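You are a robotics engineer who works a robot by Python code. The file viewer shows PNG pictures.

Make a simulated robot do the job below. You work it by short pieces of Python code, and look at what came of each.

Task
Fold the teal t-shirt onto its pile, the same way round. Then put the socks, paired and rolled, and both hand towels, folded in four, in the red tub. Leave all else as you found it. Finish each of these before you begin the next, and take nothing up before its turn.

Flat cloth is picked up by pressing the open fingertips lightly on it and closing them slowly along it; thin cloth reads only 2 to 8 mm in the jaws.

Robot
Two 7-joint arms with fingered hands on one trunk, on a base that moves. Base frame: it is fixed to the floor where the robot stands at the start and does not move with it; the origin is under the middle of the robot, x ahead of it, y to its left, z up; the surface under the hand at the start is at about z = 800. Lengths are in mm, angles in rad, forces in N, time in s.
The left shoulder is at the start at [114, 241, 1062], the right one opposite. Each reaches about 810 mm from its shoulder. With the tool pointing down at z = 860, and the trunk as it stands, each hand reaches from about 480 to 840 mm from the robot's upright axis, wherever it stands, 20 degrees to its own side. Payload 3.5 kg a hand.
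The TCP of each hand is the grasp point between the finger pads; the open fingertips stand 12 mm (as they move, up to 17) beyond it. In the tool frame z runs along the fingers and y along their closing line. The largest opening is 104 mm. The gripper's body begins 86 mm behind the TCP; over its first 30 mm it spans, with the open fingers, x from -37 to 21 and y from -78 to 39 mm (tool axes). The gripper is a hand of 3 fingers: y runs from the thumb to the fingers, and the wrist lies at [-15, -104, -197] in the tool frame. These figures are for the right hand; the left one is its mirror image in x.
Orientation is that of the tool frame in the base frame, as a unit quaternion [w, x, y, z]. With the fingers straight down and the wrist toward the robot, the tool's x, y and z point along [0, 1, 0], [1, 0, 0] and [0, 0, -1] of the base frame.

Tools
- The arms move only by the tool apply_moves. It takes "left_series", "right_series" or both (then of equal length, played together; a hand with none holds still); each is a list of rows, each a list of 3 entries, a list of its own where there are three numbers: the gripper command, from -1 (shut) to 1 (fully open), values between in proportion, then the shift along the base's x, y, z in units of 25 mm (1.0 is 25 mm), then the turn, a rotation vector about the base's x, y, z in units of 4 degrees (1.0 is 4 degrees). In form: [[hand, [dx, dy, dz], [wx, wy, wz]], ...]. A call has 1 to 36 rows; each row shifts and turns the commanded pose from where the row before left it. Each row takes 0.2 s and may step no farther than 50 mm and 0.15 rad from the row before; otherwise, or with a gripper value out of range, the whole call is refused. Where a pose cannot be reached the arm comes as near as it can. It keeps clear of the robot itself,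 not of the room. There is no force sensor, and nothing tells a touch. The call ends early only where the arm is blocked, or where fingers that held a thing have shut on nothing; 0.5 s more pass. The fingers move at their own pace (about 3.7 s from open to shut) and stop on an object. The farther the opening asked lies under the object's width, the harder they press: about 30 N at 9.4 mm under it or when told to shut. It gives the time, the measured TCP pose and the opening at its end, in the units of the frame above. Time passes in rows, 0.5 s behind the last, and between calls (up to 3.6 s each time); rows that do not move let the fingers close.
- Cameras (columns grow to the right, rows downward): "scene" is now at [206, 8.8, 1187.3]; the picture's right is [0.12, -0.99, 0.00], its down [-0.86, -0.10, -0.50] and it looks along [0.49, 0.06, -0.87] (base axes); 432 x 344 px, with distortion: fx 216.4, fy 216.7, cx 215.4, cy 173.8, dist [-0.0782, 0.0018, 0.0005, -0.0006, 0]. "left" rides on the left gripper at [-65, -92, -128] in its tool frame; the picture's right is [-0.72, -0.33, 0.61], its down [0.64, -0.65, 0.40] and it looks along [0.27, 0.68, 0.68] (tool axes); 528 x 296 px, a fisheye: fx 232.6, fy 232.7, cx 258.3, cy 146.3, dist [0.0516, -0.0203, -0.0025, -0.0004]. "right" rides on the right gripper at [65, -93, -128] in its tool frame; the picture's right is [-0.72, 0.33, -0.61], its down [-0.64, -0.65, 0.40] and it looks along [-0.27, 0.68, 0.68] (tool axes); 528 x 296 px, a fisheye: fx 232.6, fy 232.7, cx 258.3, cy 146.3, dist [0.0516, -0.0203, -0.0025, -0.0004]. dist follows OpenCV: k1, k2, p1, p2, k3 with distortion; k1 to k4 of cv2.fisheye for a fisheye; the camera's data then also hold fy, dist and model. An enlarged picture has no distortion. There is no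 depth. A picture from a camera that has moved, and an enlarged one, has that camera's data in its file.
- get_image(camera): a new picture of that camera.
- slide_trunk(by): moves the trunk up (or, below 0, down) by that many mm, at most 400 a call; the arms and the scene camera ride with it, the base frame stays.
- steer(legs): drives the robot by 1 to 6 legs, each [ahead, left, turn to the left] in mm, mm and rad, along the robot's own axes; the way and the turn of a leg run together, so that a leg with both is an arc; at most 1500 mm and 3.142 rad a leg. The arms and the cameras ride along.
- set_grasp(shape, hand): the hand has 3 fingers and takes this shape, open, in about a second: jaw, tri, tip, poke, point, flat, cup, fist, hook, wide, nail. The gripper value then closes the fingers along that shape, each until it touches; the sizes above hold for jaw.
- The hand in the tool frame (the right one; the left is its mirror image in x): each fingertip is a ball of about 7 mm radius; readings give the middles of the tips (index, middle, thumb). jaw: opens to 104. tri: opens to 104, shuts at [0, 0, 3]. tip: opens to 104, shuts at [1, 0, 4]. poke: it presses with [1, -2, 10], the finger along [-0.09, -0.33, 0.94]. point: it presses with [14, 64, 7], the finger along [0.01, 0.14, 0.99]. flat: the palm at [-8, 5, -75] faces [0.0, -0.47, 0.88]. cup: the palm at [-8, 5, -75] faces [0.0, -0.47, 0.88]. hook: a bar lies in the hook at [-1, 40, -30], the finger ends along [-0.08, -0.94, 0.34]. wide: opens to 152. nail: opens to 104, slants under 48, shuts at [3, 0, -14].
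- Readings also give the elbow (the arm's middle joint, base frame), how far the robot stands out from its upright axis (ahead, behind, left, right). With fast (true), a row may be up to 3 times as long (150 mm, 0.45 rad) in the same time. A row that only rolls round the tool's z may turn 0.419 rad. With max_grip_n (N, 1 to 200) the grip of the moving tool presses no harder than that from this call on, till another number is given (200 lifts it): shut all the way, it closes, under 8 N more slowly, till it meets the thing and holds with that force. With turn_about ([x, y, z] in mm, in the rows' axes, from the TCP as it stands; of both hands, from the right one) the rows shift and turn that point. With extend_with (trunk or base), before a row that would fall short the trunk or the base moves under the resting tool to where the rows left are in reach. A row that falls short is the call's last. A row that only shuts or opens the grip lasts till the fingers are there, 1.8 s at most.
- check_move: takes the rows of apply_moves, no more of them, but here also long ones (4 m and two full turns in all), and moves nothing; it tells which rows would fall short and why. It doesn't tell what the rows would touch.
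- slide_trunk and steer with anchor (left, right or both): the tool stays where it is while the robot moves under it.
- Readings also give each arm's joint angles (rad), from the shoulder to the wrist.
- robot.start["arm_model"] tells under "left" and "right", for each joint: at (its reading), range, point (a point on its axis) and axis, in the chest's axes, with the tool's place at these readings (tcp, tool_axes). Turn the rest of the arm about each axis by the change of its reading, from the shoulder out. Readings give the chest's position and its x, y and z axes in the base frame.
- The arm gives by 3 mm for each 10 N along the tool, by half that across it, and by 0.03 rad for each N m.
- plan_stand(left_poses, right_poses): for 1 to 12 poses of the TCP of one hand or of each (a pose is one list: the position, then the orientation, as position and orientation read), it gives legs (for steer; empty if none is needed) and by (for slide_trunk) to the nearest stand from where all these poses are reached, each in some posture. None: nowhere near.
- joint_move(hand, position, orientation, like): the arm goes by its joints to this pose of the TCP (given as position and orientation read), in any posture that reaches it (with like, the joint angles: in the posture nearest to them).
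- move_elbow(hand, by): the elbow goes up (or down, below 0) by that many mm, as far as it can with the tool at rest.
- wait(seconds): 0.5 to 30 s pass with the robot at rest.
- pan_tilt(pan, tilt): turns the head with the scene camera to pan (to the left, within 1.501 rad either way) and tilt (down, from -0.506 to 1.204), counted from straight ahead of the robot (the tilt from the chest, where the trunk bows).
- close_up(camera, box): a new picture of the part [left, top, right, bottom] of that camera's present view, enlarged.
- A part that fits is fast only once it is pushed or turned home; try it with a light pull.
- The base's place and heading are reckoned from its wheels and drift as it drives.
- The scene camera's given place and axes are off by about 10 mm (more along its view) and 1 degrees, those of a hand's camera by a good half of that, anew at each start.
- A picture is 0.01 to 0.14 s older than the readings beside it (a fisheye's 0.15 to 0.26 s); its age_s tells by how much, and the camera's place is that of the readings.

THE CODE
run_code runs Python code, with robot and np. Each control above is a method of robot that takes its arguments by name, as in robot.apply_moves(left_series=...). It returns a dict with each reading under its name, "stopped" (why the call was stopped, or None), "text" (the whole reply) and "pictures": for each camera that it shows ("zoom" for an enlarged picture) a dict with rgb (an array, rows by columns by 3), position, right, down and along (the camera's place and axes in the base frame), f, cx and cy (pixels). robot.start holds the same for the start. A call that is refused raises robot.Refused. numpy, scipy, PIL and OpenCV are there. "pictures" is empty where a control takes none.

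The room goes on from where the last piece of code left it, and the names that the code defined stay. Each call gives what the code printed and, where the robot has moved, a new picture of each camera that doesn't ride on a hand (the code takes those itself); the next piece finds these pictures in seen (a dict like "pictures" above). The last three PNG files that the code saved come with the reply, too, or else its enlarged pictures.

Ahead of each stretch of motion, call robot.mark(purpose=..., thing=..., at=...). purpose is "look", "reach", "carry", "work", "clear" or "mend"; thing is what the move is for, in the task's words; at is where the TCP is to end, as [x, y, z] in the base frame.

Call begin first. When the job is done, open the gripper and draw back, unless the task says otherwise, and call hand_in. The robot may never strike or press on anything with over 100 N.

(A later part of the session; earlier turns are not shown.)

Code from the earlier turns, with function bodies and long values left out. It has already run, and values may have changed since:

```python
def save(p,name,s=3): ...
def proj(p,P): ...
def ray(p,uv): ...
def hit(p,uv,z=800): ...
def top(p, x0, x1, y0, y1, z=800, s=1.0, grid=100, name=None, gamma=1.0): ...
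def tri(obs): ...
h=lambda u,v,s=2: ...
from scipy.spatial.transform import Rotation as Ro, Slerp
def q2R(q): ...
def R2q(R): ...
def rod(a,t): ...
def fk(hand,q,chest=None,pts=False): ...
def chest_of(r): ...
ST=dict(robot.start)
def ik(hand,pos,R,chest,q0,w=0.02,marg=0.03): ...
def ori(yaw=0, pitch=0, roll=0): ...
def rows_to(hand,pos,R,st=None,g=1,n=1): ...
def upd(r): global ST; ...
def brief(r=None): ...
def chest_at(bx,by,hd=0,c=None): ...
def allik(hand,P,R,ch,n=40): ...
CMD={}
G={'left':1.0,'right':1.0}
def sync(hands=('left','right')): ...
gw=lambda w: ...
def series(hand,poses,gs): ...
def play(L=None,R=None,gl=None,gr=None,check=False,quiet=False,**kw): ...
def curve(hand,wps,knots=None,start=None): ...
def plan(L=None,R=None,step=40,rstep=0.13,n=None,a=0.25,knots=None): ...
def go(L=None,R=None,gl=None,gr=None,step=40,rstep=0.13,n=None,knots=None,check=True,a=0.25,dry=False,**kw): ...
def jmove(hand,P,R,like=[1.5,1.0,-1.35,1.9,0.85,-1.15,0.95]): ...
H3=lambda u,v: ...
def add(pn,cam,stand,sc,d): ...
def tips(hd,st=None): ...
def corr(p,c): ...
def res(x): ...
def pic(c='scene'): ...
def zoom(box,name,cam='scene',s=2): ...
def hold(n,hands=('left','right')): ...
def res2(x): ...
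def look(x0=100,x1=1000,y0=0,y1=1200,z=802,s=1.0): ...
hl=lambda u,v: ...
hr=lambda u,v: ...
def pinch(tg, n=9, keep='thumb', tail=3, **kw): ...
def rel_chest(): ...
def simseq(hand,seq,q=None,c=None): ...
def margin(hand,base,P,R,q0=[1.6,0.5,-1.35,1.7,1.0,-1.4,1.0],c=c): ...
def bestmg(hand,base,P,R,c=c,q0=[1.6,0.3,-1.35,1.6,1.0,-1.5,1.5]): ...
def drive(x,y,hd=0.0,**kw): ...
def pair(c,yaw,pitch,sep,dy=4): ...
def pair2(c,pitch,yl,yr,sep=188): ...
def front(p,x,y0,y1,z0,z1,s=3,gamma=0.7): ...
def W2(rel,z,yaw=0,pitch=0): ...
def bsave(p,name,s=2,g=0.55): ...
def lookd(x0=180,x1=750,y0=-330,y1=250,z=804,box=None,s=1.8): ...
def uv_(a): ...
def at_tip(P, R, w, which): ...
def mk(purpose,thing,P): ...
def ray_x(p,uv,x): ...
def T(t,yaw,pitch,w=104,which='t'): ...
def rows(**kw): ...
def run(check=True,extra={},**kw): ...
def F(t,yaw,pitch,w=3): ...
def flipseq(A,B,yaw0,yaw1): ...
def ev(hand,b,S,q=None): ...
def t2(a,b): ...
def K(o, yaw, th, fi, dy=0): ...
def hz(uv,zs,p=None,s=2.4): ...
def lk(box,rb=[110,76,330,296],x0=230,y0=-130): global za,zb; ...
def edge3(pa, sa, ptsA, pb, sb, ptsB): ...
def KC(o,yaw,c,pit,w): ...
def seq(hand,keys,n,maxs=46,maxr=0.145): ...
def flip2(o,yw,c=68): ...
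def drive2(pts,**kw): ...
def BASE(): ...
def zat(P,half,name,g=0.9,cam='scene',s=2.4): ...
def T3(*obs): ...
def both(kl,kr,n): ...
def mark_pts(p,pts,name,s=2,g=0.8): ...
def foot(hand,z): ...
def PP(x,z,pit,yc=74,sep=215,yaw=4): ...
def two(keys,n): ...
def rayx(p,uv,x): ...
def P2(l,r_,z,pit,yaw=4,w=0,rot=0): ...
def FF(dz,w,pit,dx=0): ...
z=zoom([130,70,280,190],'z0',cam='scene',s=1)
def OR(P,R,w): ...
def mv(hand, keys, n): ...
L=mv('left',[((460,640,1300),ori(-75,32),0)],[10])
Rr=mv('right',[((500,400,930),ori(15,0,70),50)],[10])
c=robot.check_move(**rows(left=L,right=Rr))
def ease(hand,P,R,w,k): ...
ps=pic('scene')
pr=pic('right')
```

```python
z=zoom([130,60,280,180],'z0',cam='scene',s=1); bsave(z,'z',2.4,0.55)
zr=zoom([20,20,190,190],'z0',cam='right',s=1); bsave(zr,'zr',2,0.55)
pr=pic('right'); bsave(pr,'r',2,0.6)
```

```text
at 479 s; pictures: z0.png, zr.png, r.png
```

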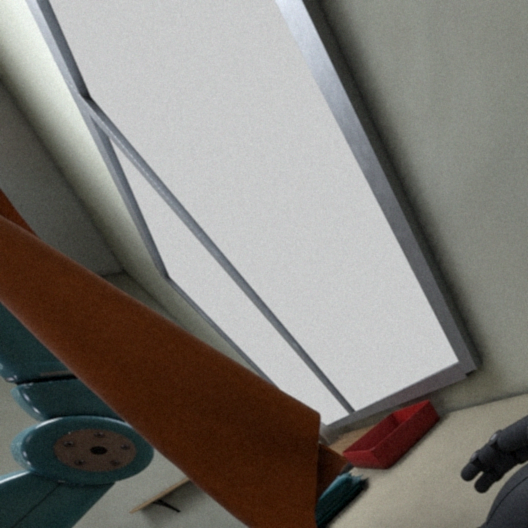

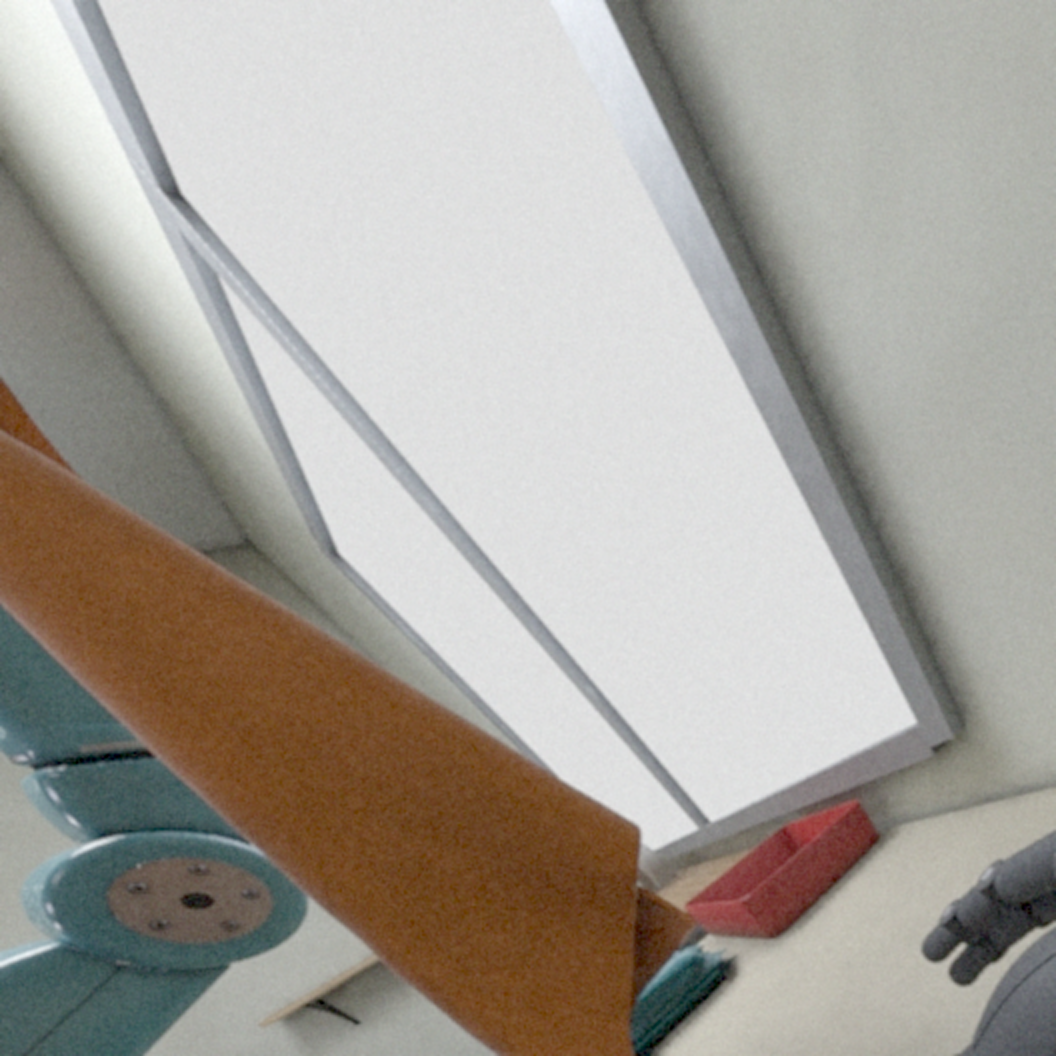

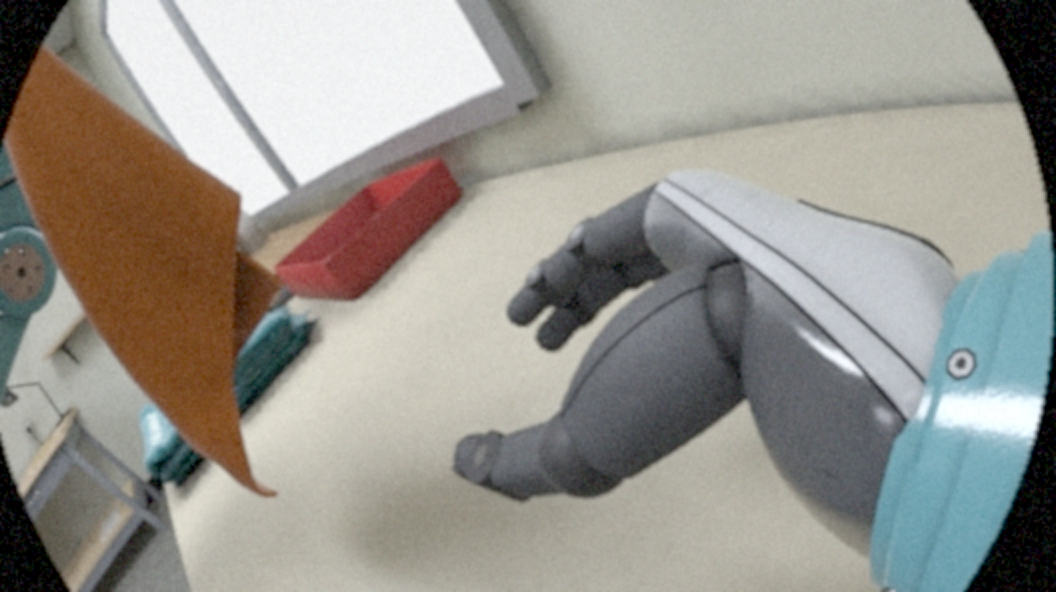

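```python
ps=pic('scene'); bsave(ps,'s',2.4,0.6)
bsave(z,'z',2.4,0.55)
D0=np.array(ST['left_position'])
for a,b in [((514,300),(239,197)),((504,356),(280,290)),((498,470),(272,493)),((504,356),(239,197))]:
    X=T3((ps,2.4,a),(pr,2,b)); print('   dist from pinch',np.linalg.norm(X-D0).round())
```

```text
[ 508.1  571.6 1027.1] [6.9 6.9]
   dist from pinch 284.0
[497.6 580.  973.1] [1.5 1.5]
   dist from pinch 334.0
[413.5 574.4 904.5] [21.8 21.8]
   dist from pinch 403.0
[ 495.1  575.  1010.9] [27.9 27.9]
   dist from pinch 297.0
at 479 s; pictures: s.png, z.png
```

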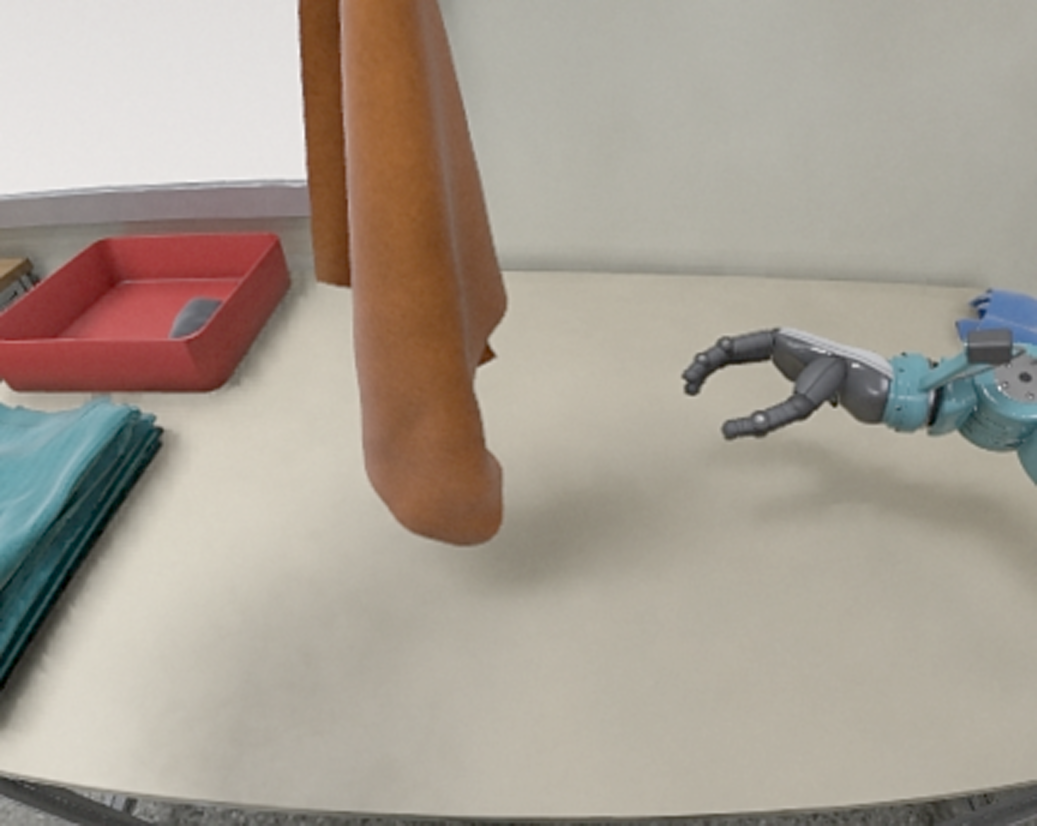

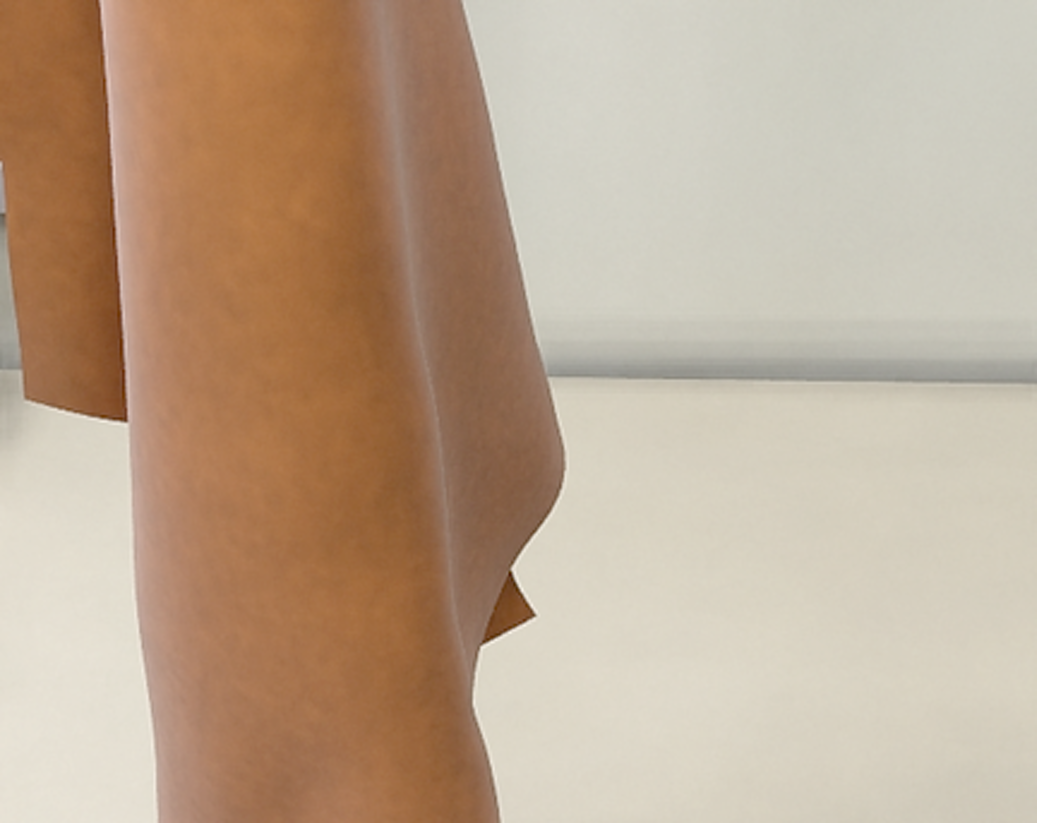

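```python
pl=pic('left'); bsave(pl,'l',2,0.6)
zl=zoom([220,130,386,296],'z0',cam='left',s=1); bsave(zl,'zl',2,0.55)
ps=pic('scene'); bsave(ps,'s',2.4,0.6)
for uv in [(315,280),(470,545),(370,470),(500,470)]:
    u=np.array(uv)/2.4
    print(uv,[np.round(ray_x(ps,u,x)).tolist() for x in (400,440,480,520)])
```

```text
(315, 280) [[400.0, 672.0, 1093.0], [440.0, 690.0, 1071.0], [480.0, 707.0, 1050.0], [520.0, 725.0, 1028.0]]
(470, 545) [[400.0, 606.0, 858.0], [440.0, 612.0, 797.0], [480.0, 618.0, 735.0], [520.0, 624.0, 674.0]]
(370, 470) [[400.0, 670.0, 948.0], [440.0, 688.0, 902.0], [480.0, 705.0, 856.0], [520.0, 722.0, 810.0]]
(500, 470) [[400.0, 580.0, 950.0], [440.0, 582.0, 905.0], [480.0, 584.0, 859.0], [520.0, 586.0, 813.0]]
at 479 s; pictures: z0.png, zl.png, s.png
```

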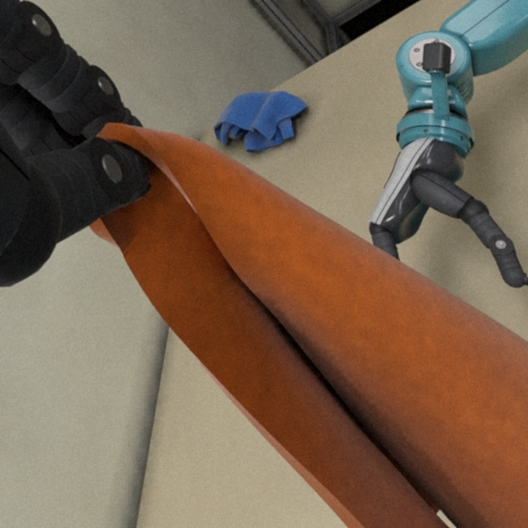

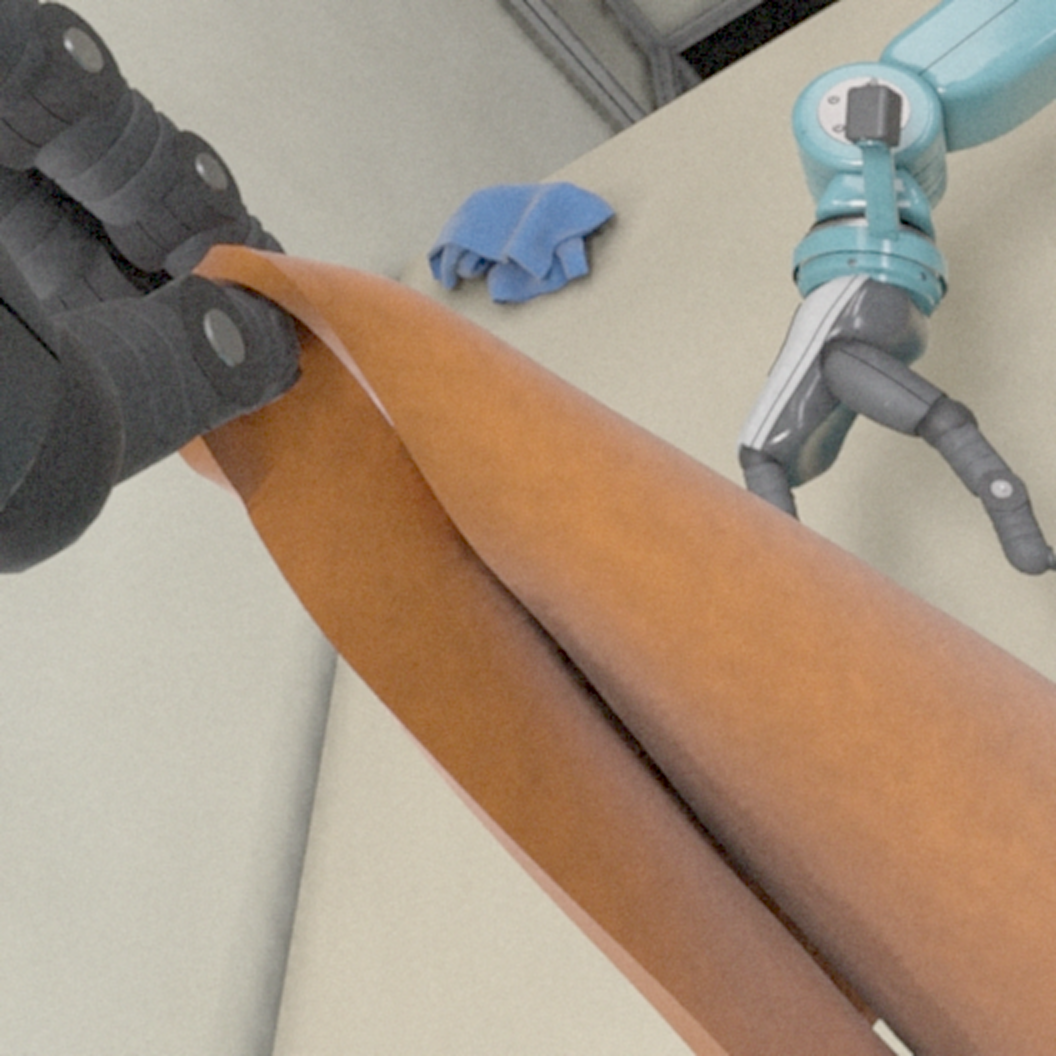

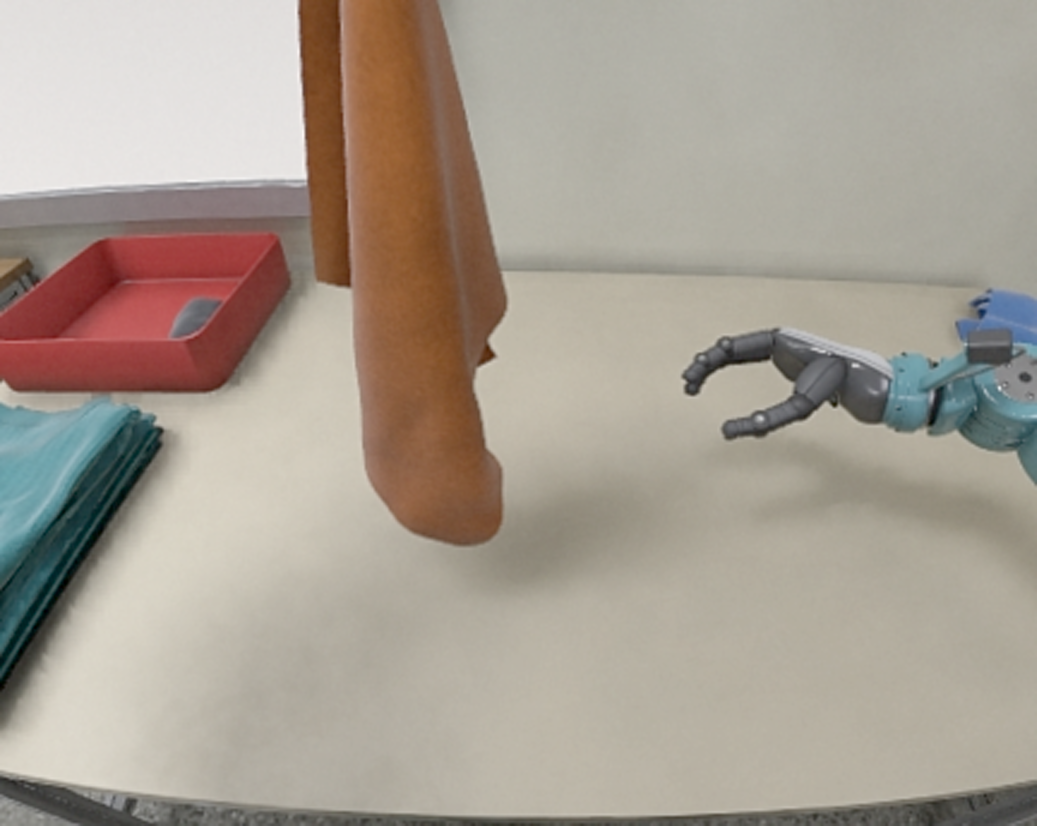

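```python
b=(-50,430,0)
S=[((470,495,1300),ori(-75,32)),((480,380,1290),ori(0,30)),((480,340,1270),ori(15,30)),((480,450,1170),ori(15,25)),((480,620,1010),ori(15,18)),((480,780,880),ori(15,10))]
print(ev('left',b,[(np.array(P,float),R) for P,R in S]))
```

```text
([0.0, 0.0, 0.0, 0.0, 0.0, 0.0], [0.34, 0.04, 0.03, 0.03, 0.21, 0.23])
at 479 s; pictures: none, as the robot has not moved
```

```python
mk('carry','orange hand towel, lay it down to open it',(480,780,880))
drive2([(-50,430,0)])
r=run(left=ease('left',(480,350,1290),ori(12,28),0,13),right=ease('right',(520,130,960),ori(10,5,0),34,13))
ps=pic('scene'); bsave(ps,'s',2.4,0.7)
```

```text
base [-55.4, 427.9, 0.005] None
   left err [-0.1 -0.1  0.1] w 0.0 [[-7.1, 8.9, 4.7], [9.4, 1.0, 1.5], [-5.3, -0.1, 0.0]] None
   right err [ 0.4 -0.3  0.8] w 34.0 [[5.6, 24.0, 3.4], [-11.4, 23.8, 4.5], [0.7, -25.1, 2.8]] None
at 484 s; pictures: scene, s.png
```

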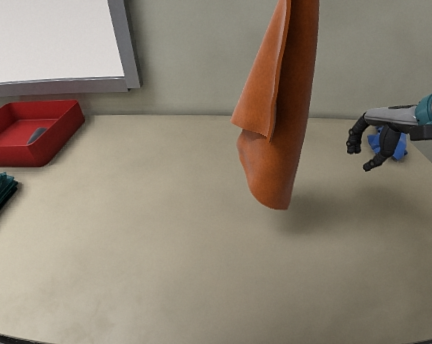

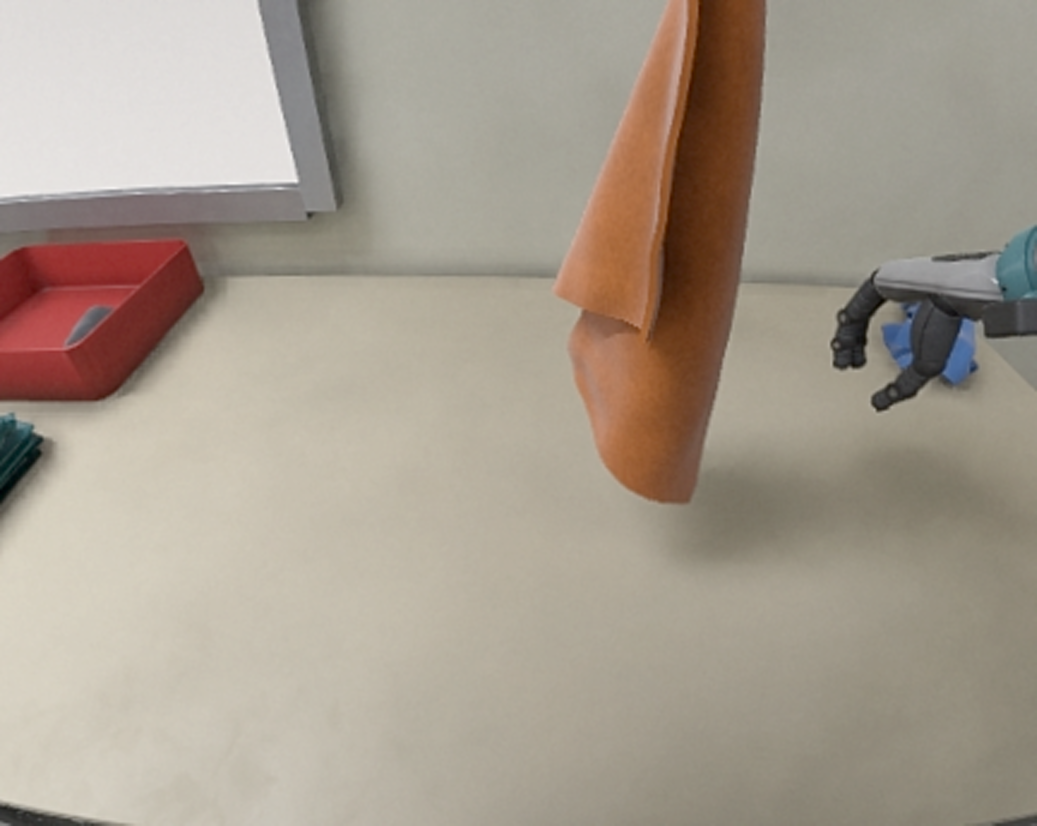

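```python
keys=[((480,375,1245),12,27,0,'c'),((480,500,1135),12,23,0,'c'),((480,650,1000),12,17,0,'c'),((480,790,880),12,10,0,'c')]
r=run(left=seq('left',keys,[2,4,5,5]))
ps=pic('scene'); bsave(ps,'s',2.4,0.8)
z=zat((500,560,820),120,'z',g=0.8)
pr=pic('right'); bsave(pr,'r',2,0.8)
```

```text
left err [-0.6 -0.1  0.4] w 0.0 [[-7.1, 8.9, 4.7], [9.5, 1.7, 1.1], [-5.3, -0.1, 0.0]] None
at 492 s; pictures: scene, z0.png, z.png, r.png
```

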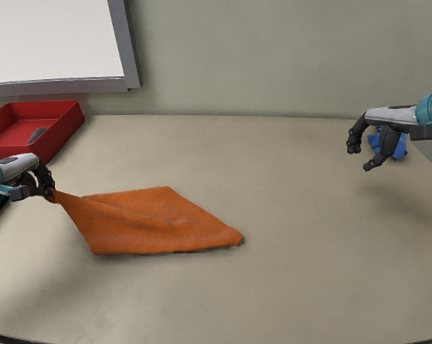

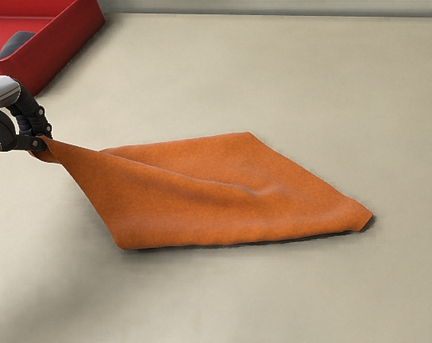

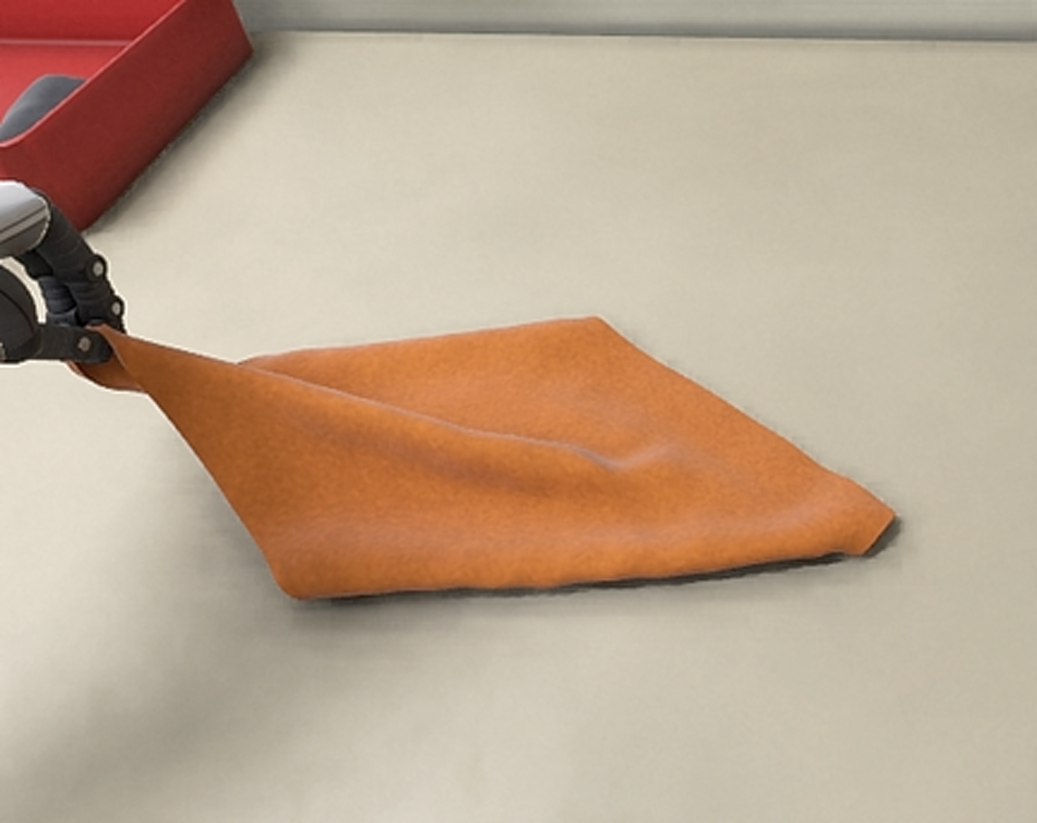

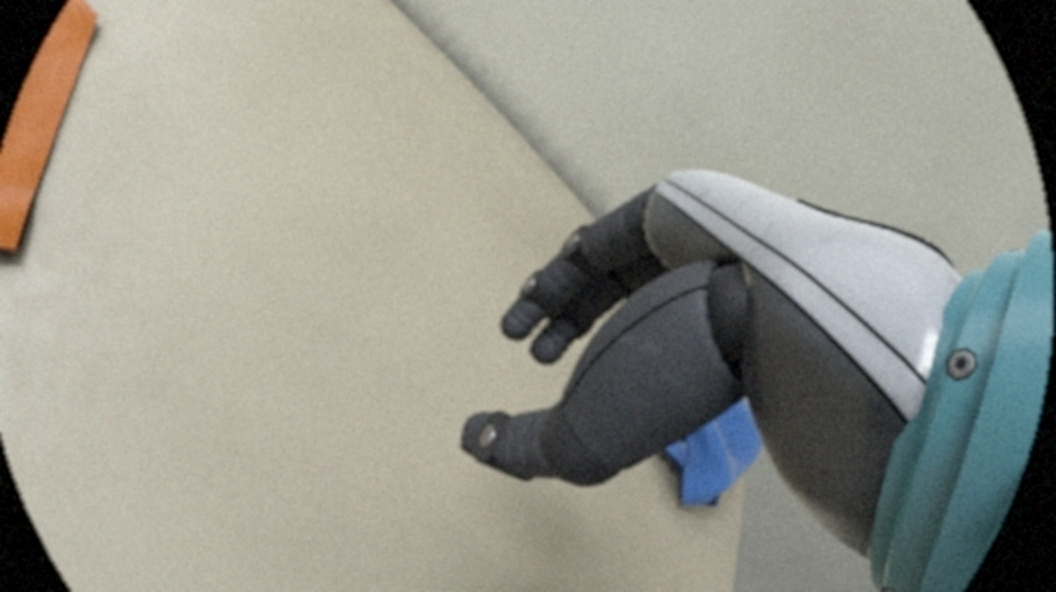

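```python
im=top(z,340,720,320,840,z=805,s=2,grid=50,name='t',gamma=0.8)
for uv in [(597,318),(895,515),(865,553),(290,598),(240,360),(615,467)]:
    P=hit(z,np.array(uv)/2.4,805)[0]; print(uv,P.round(), np.linalg.norm(P-np.array(ST['left_position'])).round())
pl=pic('left'); bsave(pl,'l',2,0.7)
z2=zat((460,720,830),60,'z',g=0.7)
```

```text
(597, 318) [579. 548. 805.] 273.0
(895, 515) [435. 360. 805.] 439.0
(865, 553) [412. 378. 805.] 424.0
(290, 598) [383. 668. 805.] 173.0
(240, 360) [537. 767. 805.] 98.0
(615, 467) [463. 517. 805.] 283.0
at 492 s; pictures: l.png, z0.png, z.png
```

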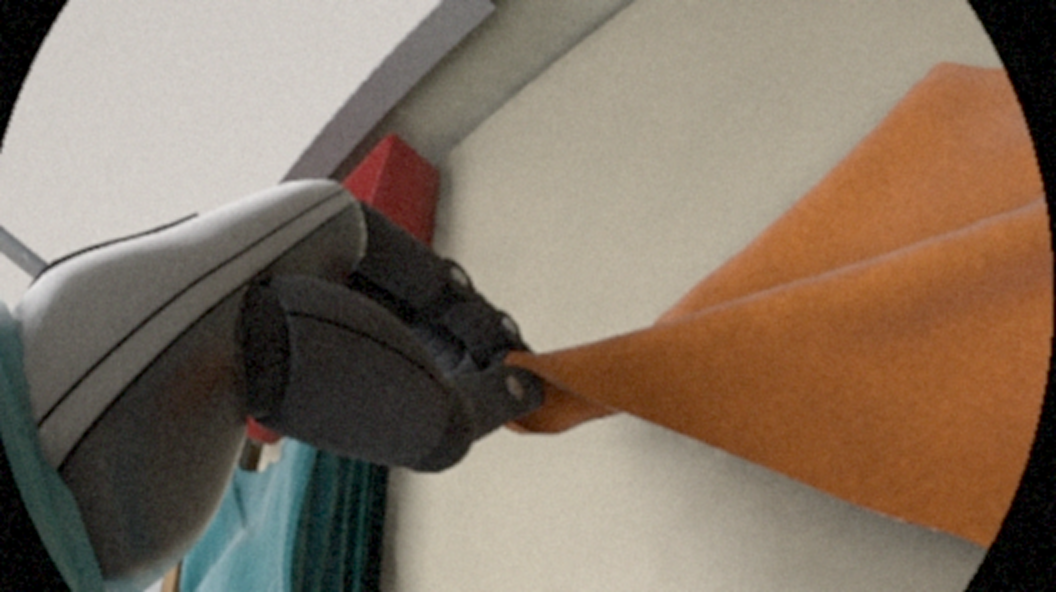

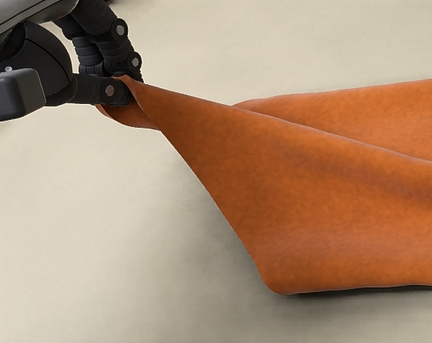

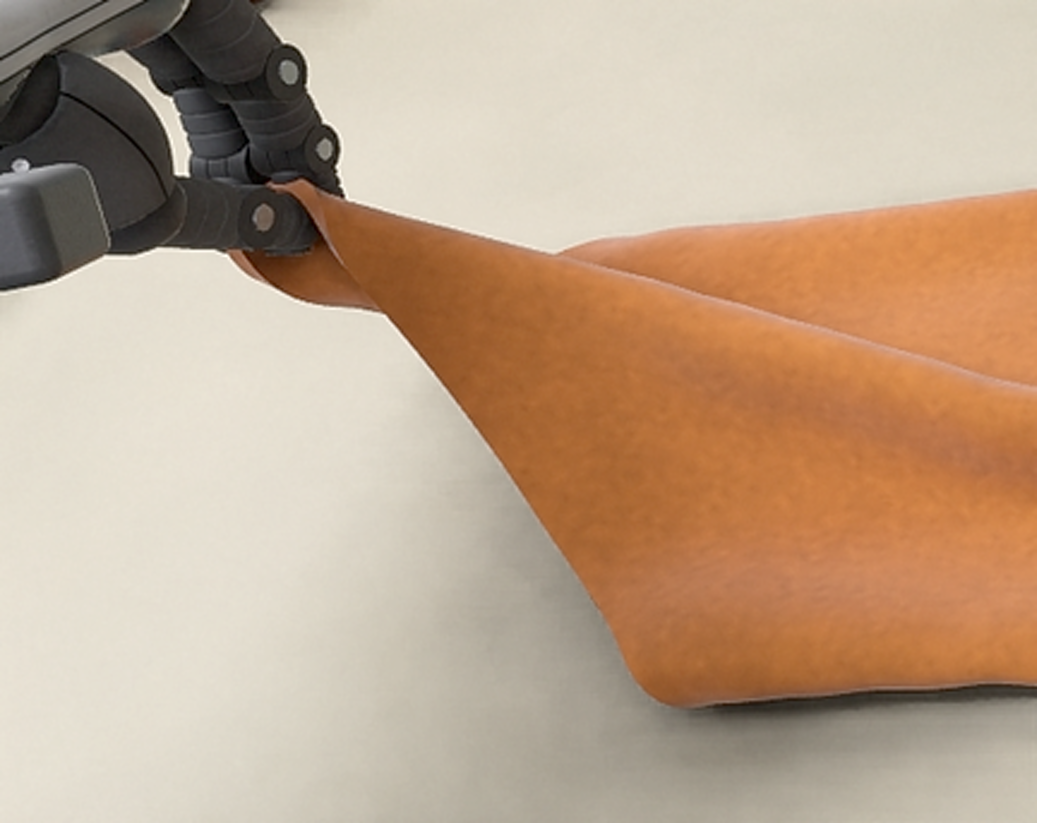

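```python
mk('reach','orange hand towel, free corner',(437,372,865))
r=run(right=ease('right',(437,372,865),ori(58,6),28,9))
z=zat((435,375,810),36,'z',g=0.8)
zr=zat((435,372,812),80,'zr',g=0.7,cam='right',s=2)
```

```text
right err [-0.2 -0.9  0.1] w 28.8 [[6.1, 20.5, 3.5], [-10.8, 21.5, 4.0], [-0.4, -22.8, 2.8]] None
at 494 s; pictures: scene, z.png, z0.png, zr.png
```

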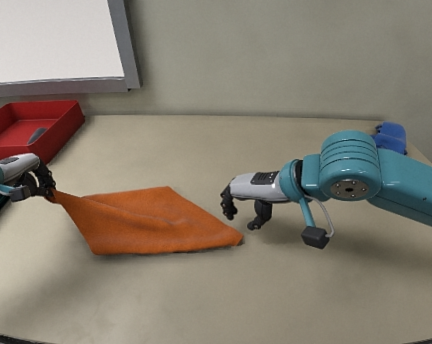

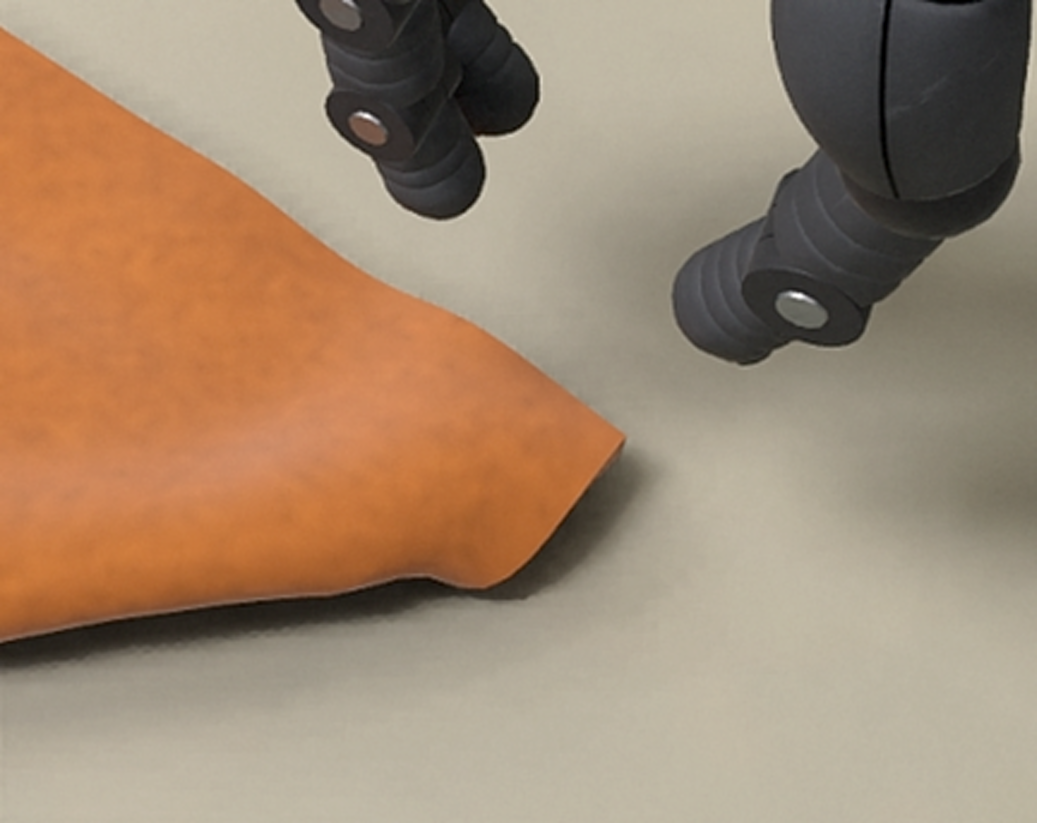

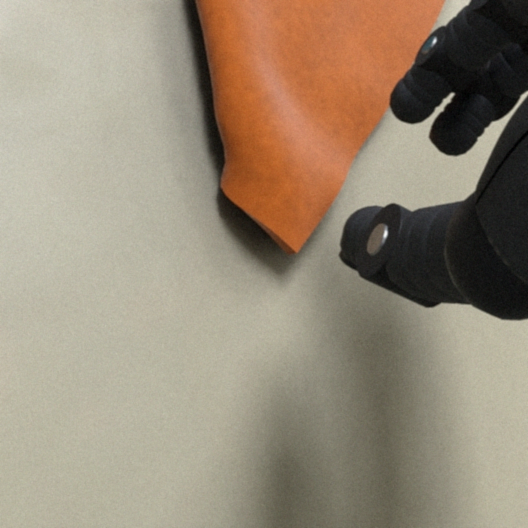

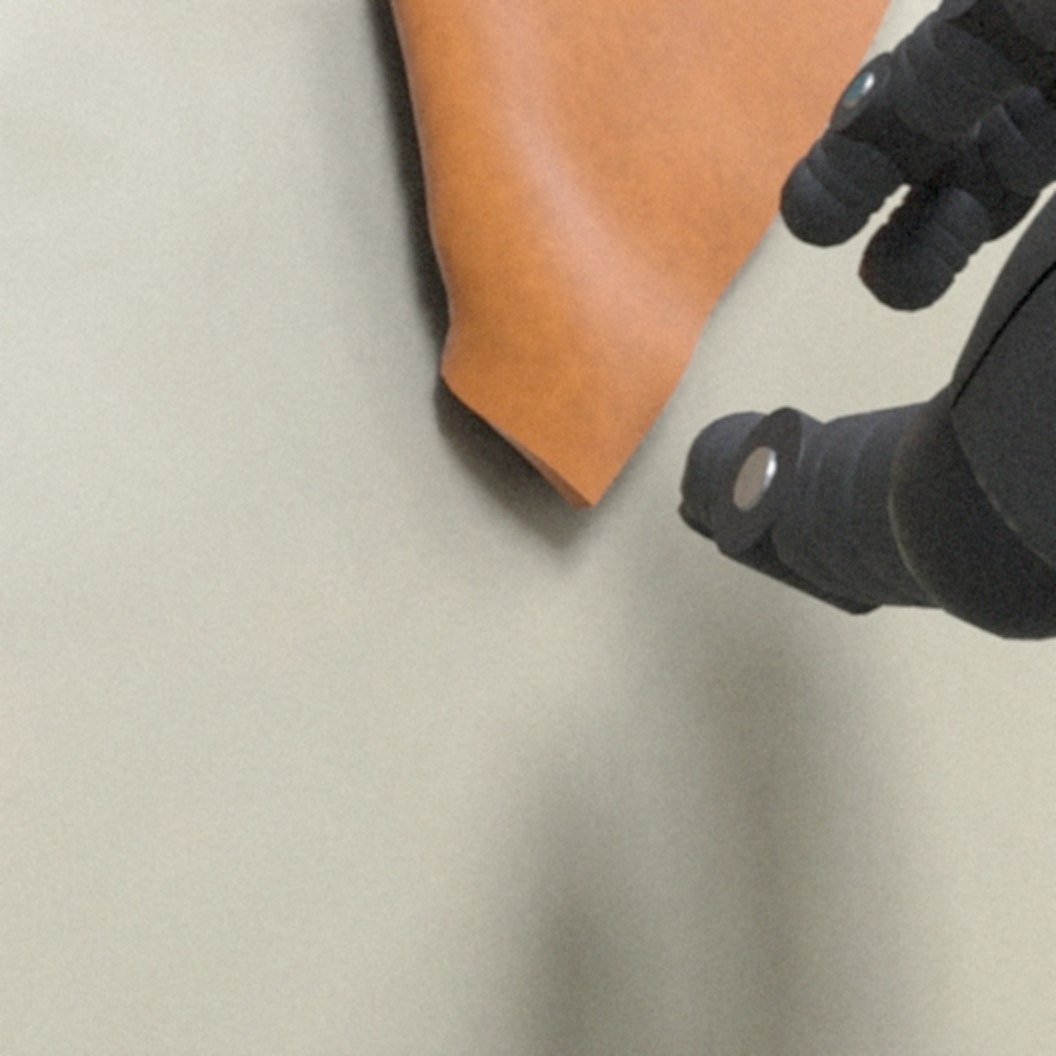

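```python
B_=T3((z,2.4,(625,437)),(zr,2,(593,505)))
T3((z,2.4,(490,588)),(zr,2,(443,375)))
edge3(zr,2,[(650,435),(700,330),(760,240)],z,2.4,[(625,437),(470,320),(350,260),(230,170),(0,30)])
```

```text
[428.7 361.3 819.2] [1.1 1.1]
[408.8 382.  811.6] [1.6 1.6]
(650, 435) [449.9 376.4 806.6] 0.1
(700, 330) [461.4 395.4 808.6] 0.0
(760, 240) [481.6 417.7 805.3] 0.0
at 494 s; pictures: none, as the robot has not moved
```

```python
yw=50; o=np.array([418,371])-uv_(yw)[:2]*13
mk('reach','orange hand towel, free corner',(424,378,811))
r=run(right=seq('right',[K(o,yw,(0,24),(44,29)),K(o,yw,(0,6.8),(44,9.5))],[3,3]))
print(tips('right').round(1))
r=run(right=seq('right',[K(o,yw,(4,6.8),(35,9))],[4]))
print(tips('right').round(1))
z=zat((430,378,810),36,'z',g=0.8)
zr=zat((425,375,812),70,'zr',g=0.7,cam='right',s=2)
```

```text
right err [-0.5 -0.6  3.3] w 29.0 [[6.1, 20.5, 3.5], [-10.8, 21.5, 4.0], [0.0, -21.9, 2.9]] None
[[431.8 396.9 813.2]
 [445.4 386.8 812.8]
 [409.2 360.6 810.1]]
   right err [-0.3 -0.   1.3] w 12.8 [[5.4, 12.4, 3.4], [-10.5, 11.0, 2.1], [1.1, -4.8, 0.5]] None
[[425.7 388.9 810.6]
 [436.9 377.5 811.7]
 [417.8 372.8 811.7]]
at 497 s; pictures: scene, z.png, z0.png, zr.png
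```

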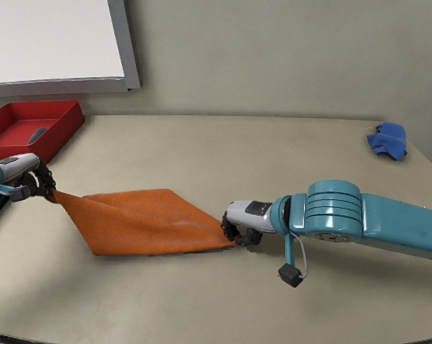

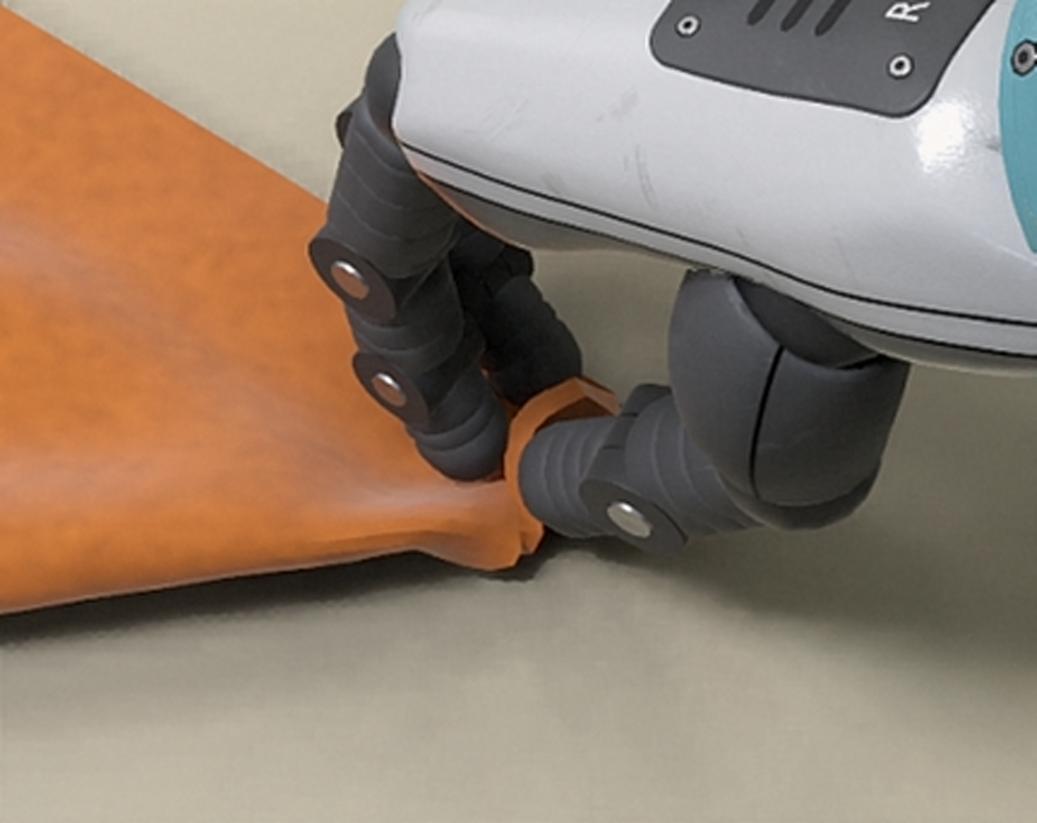

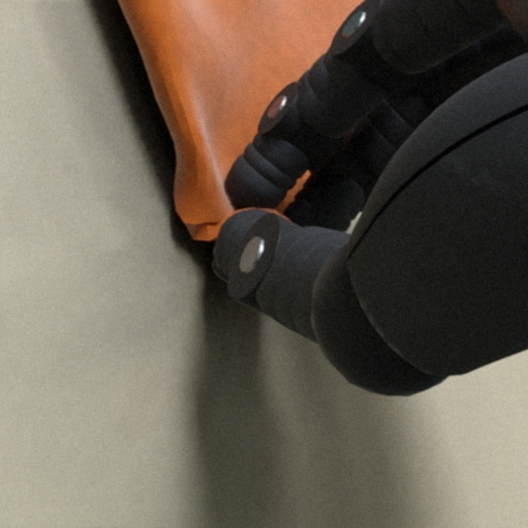

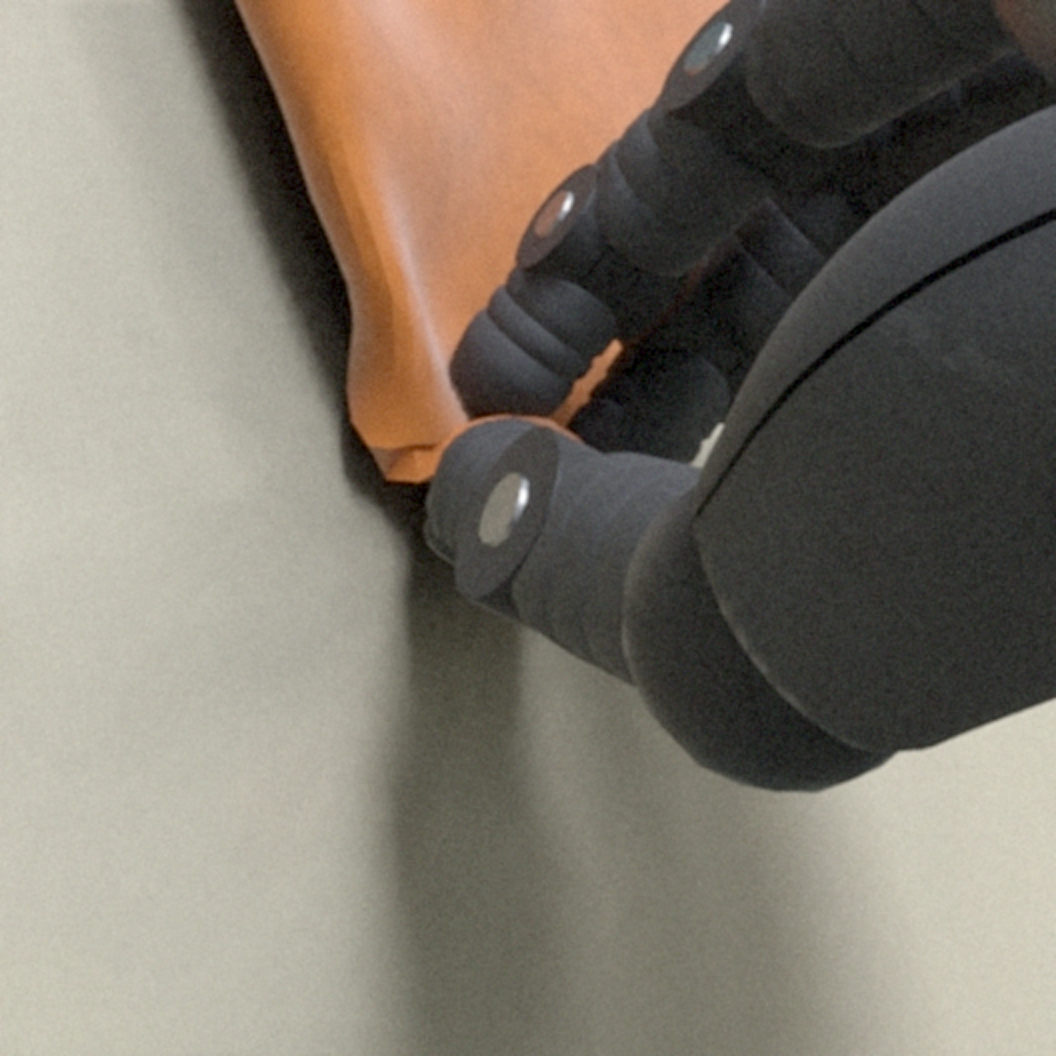

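```python
P=np.array([424,379,813.5])
r=run(right=seq('right',[(P,yw,8,2,'c'),(P,yw,8,0,'c'),(P,yw,8,0,'c')],[2,1,2]))
mk('work','orange hand towel, open it out',(450,365,1060))
r=run(**both([((475,785,920),8,12,0,'c'),((460,780,1060),-5,20,0,'c')],[((430,372,880),48,10,0,'c'),((460,366,1060),40,18,0,'c')],[3,6]))
ps=pic('scene'); bsave(ps,'s',2.4,0.7)
pr=pic('right'); bsave(pr,'r',2,0.7)
pl=pic('left'); bsave(pl,'l',2,0.7)
```

```text
right err [-0.1 -0.3  1. ] w 3.0 [[5.4, 11.0, 4.0], [-11.2, 6.3, 2.1], [2.3, -5.2, 1.1]] None
   left err [-0.6 -0.2  0.4] w 0.0 [[-7.1, 8.9, 4.7], [8.9, 0.7, 0.7], [-5.3, -0.1, 0.0]] None
   right err [-0.2 -0.7 -0.1] w 2.0 [[6.1, 9.7, 5.4], [-11.4, 4.7, 2.2], [1.0, -5.0, 0.2]] None
at 501 s; pictures: scene, s.png, r.png, l.png
```

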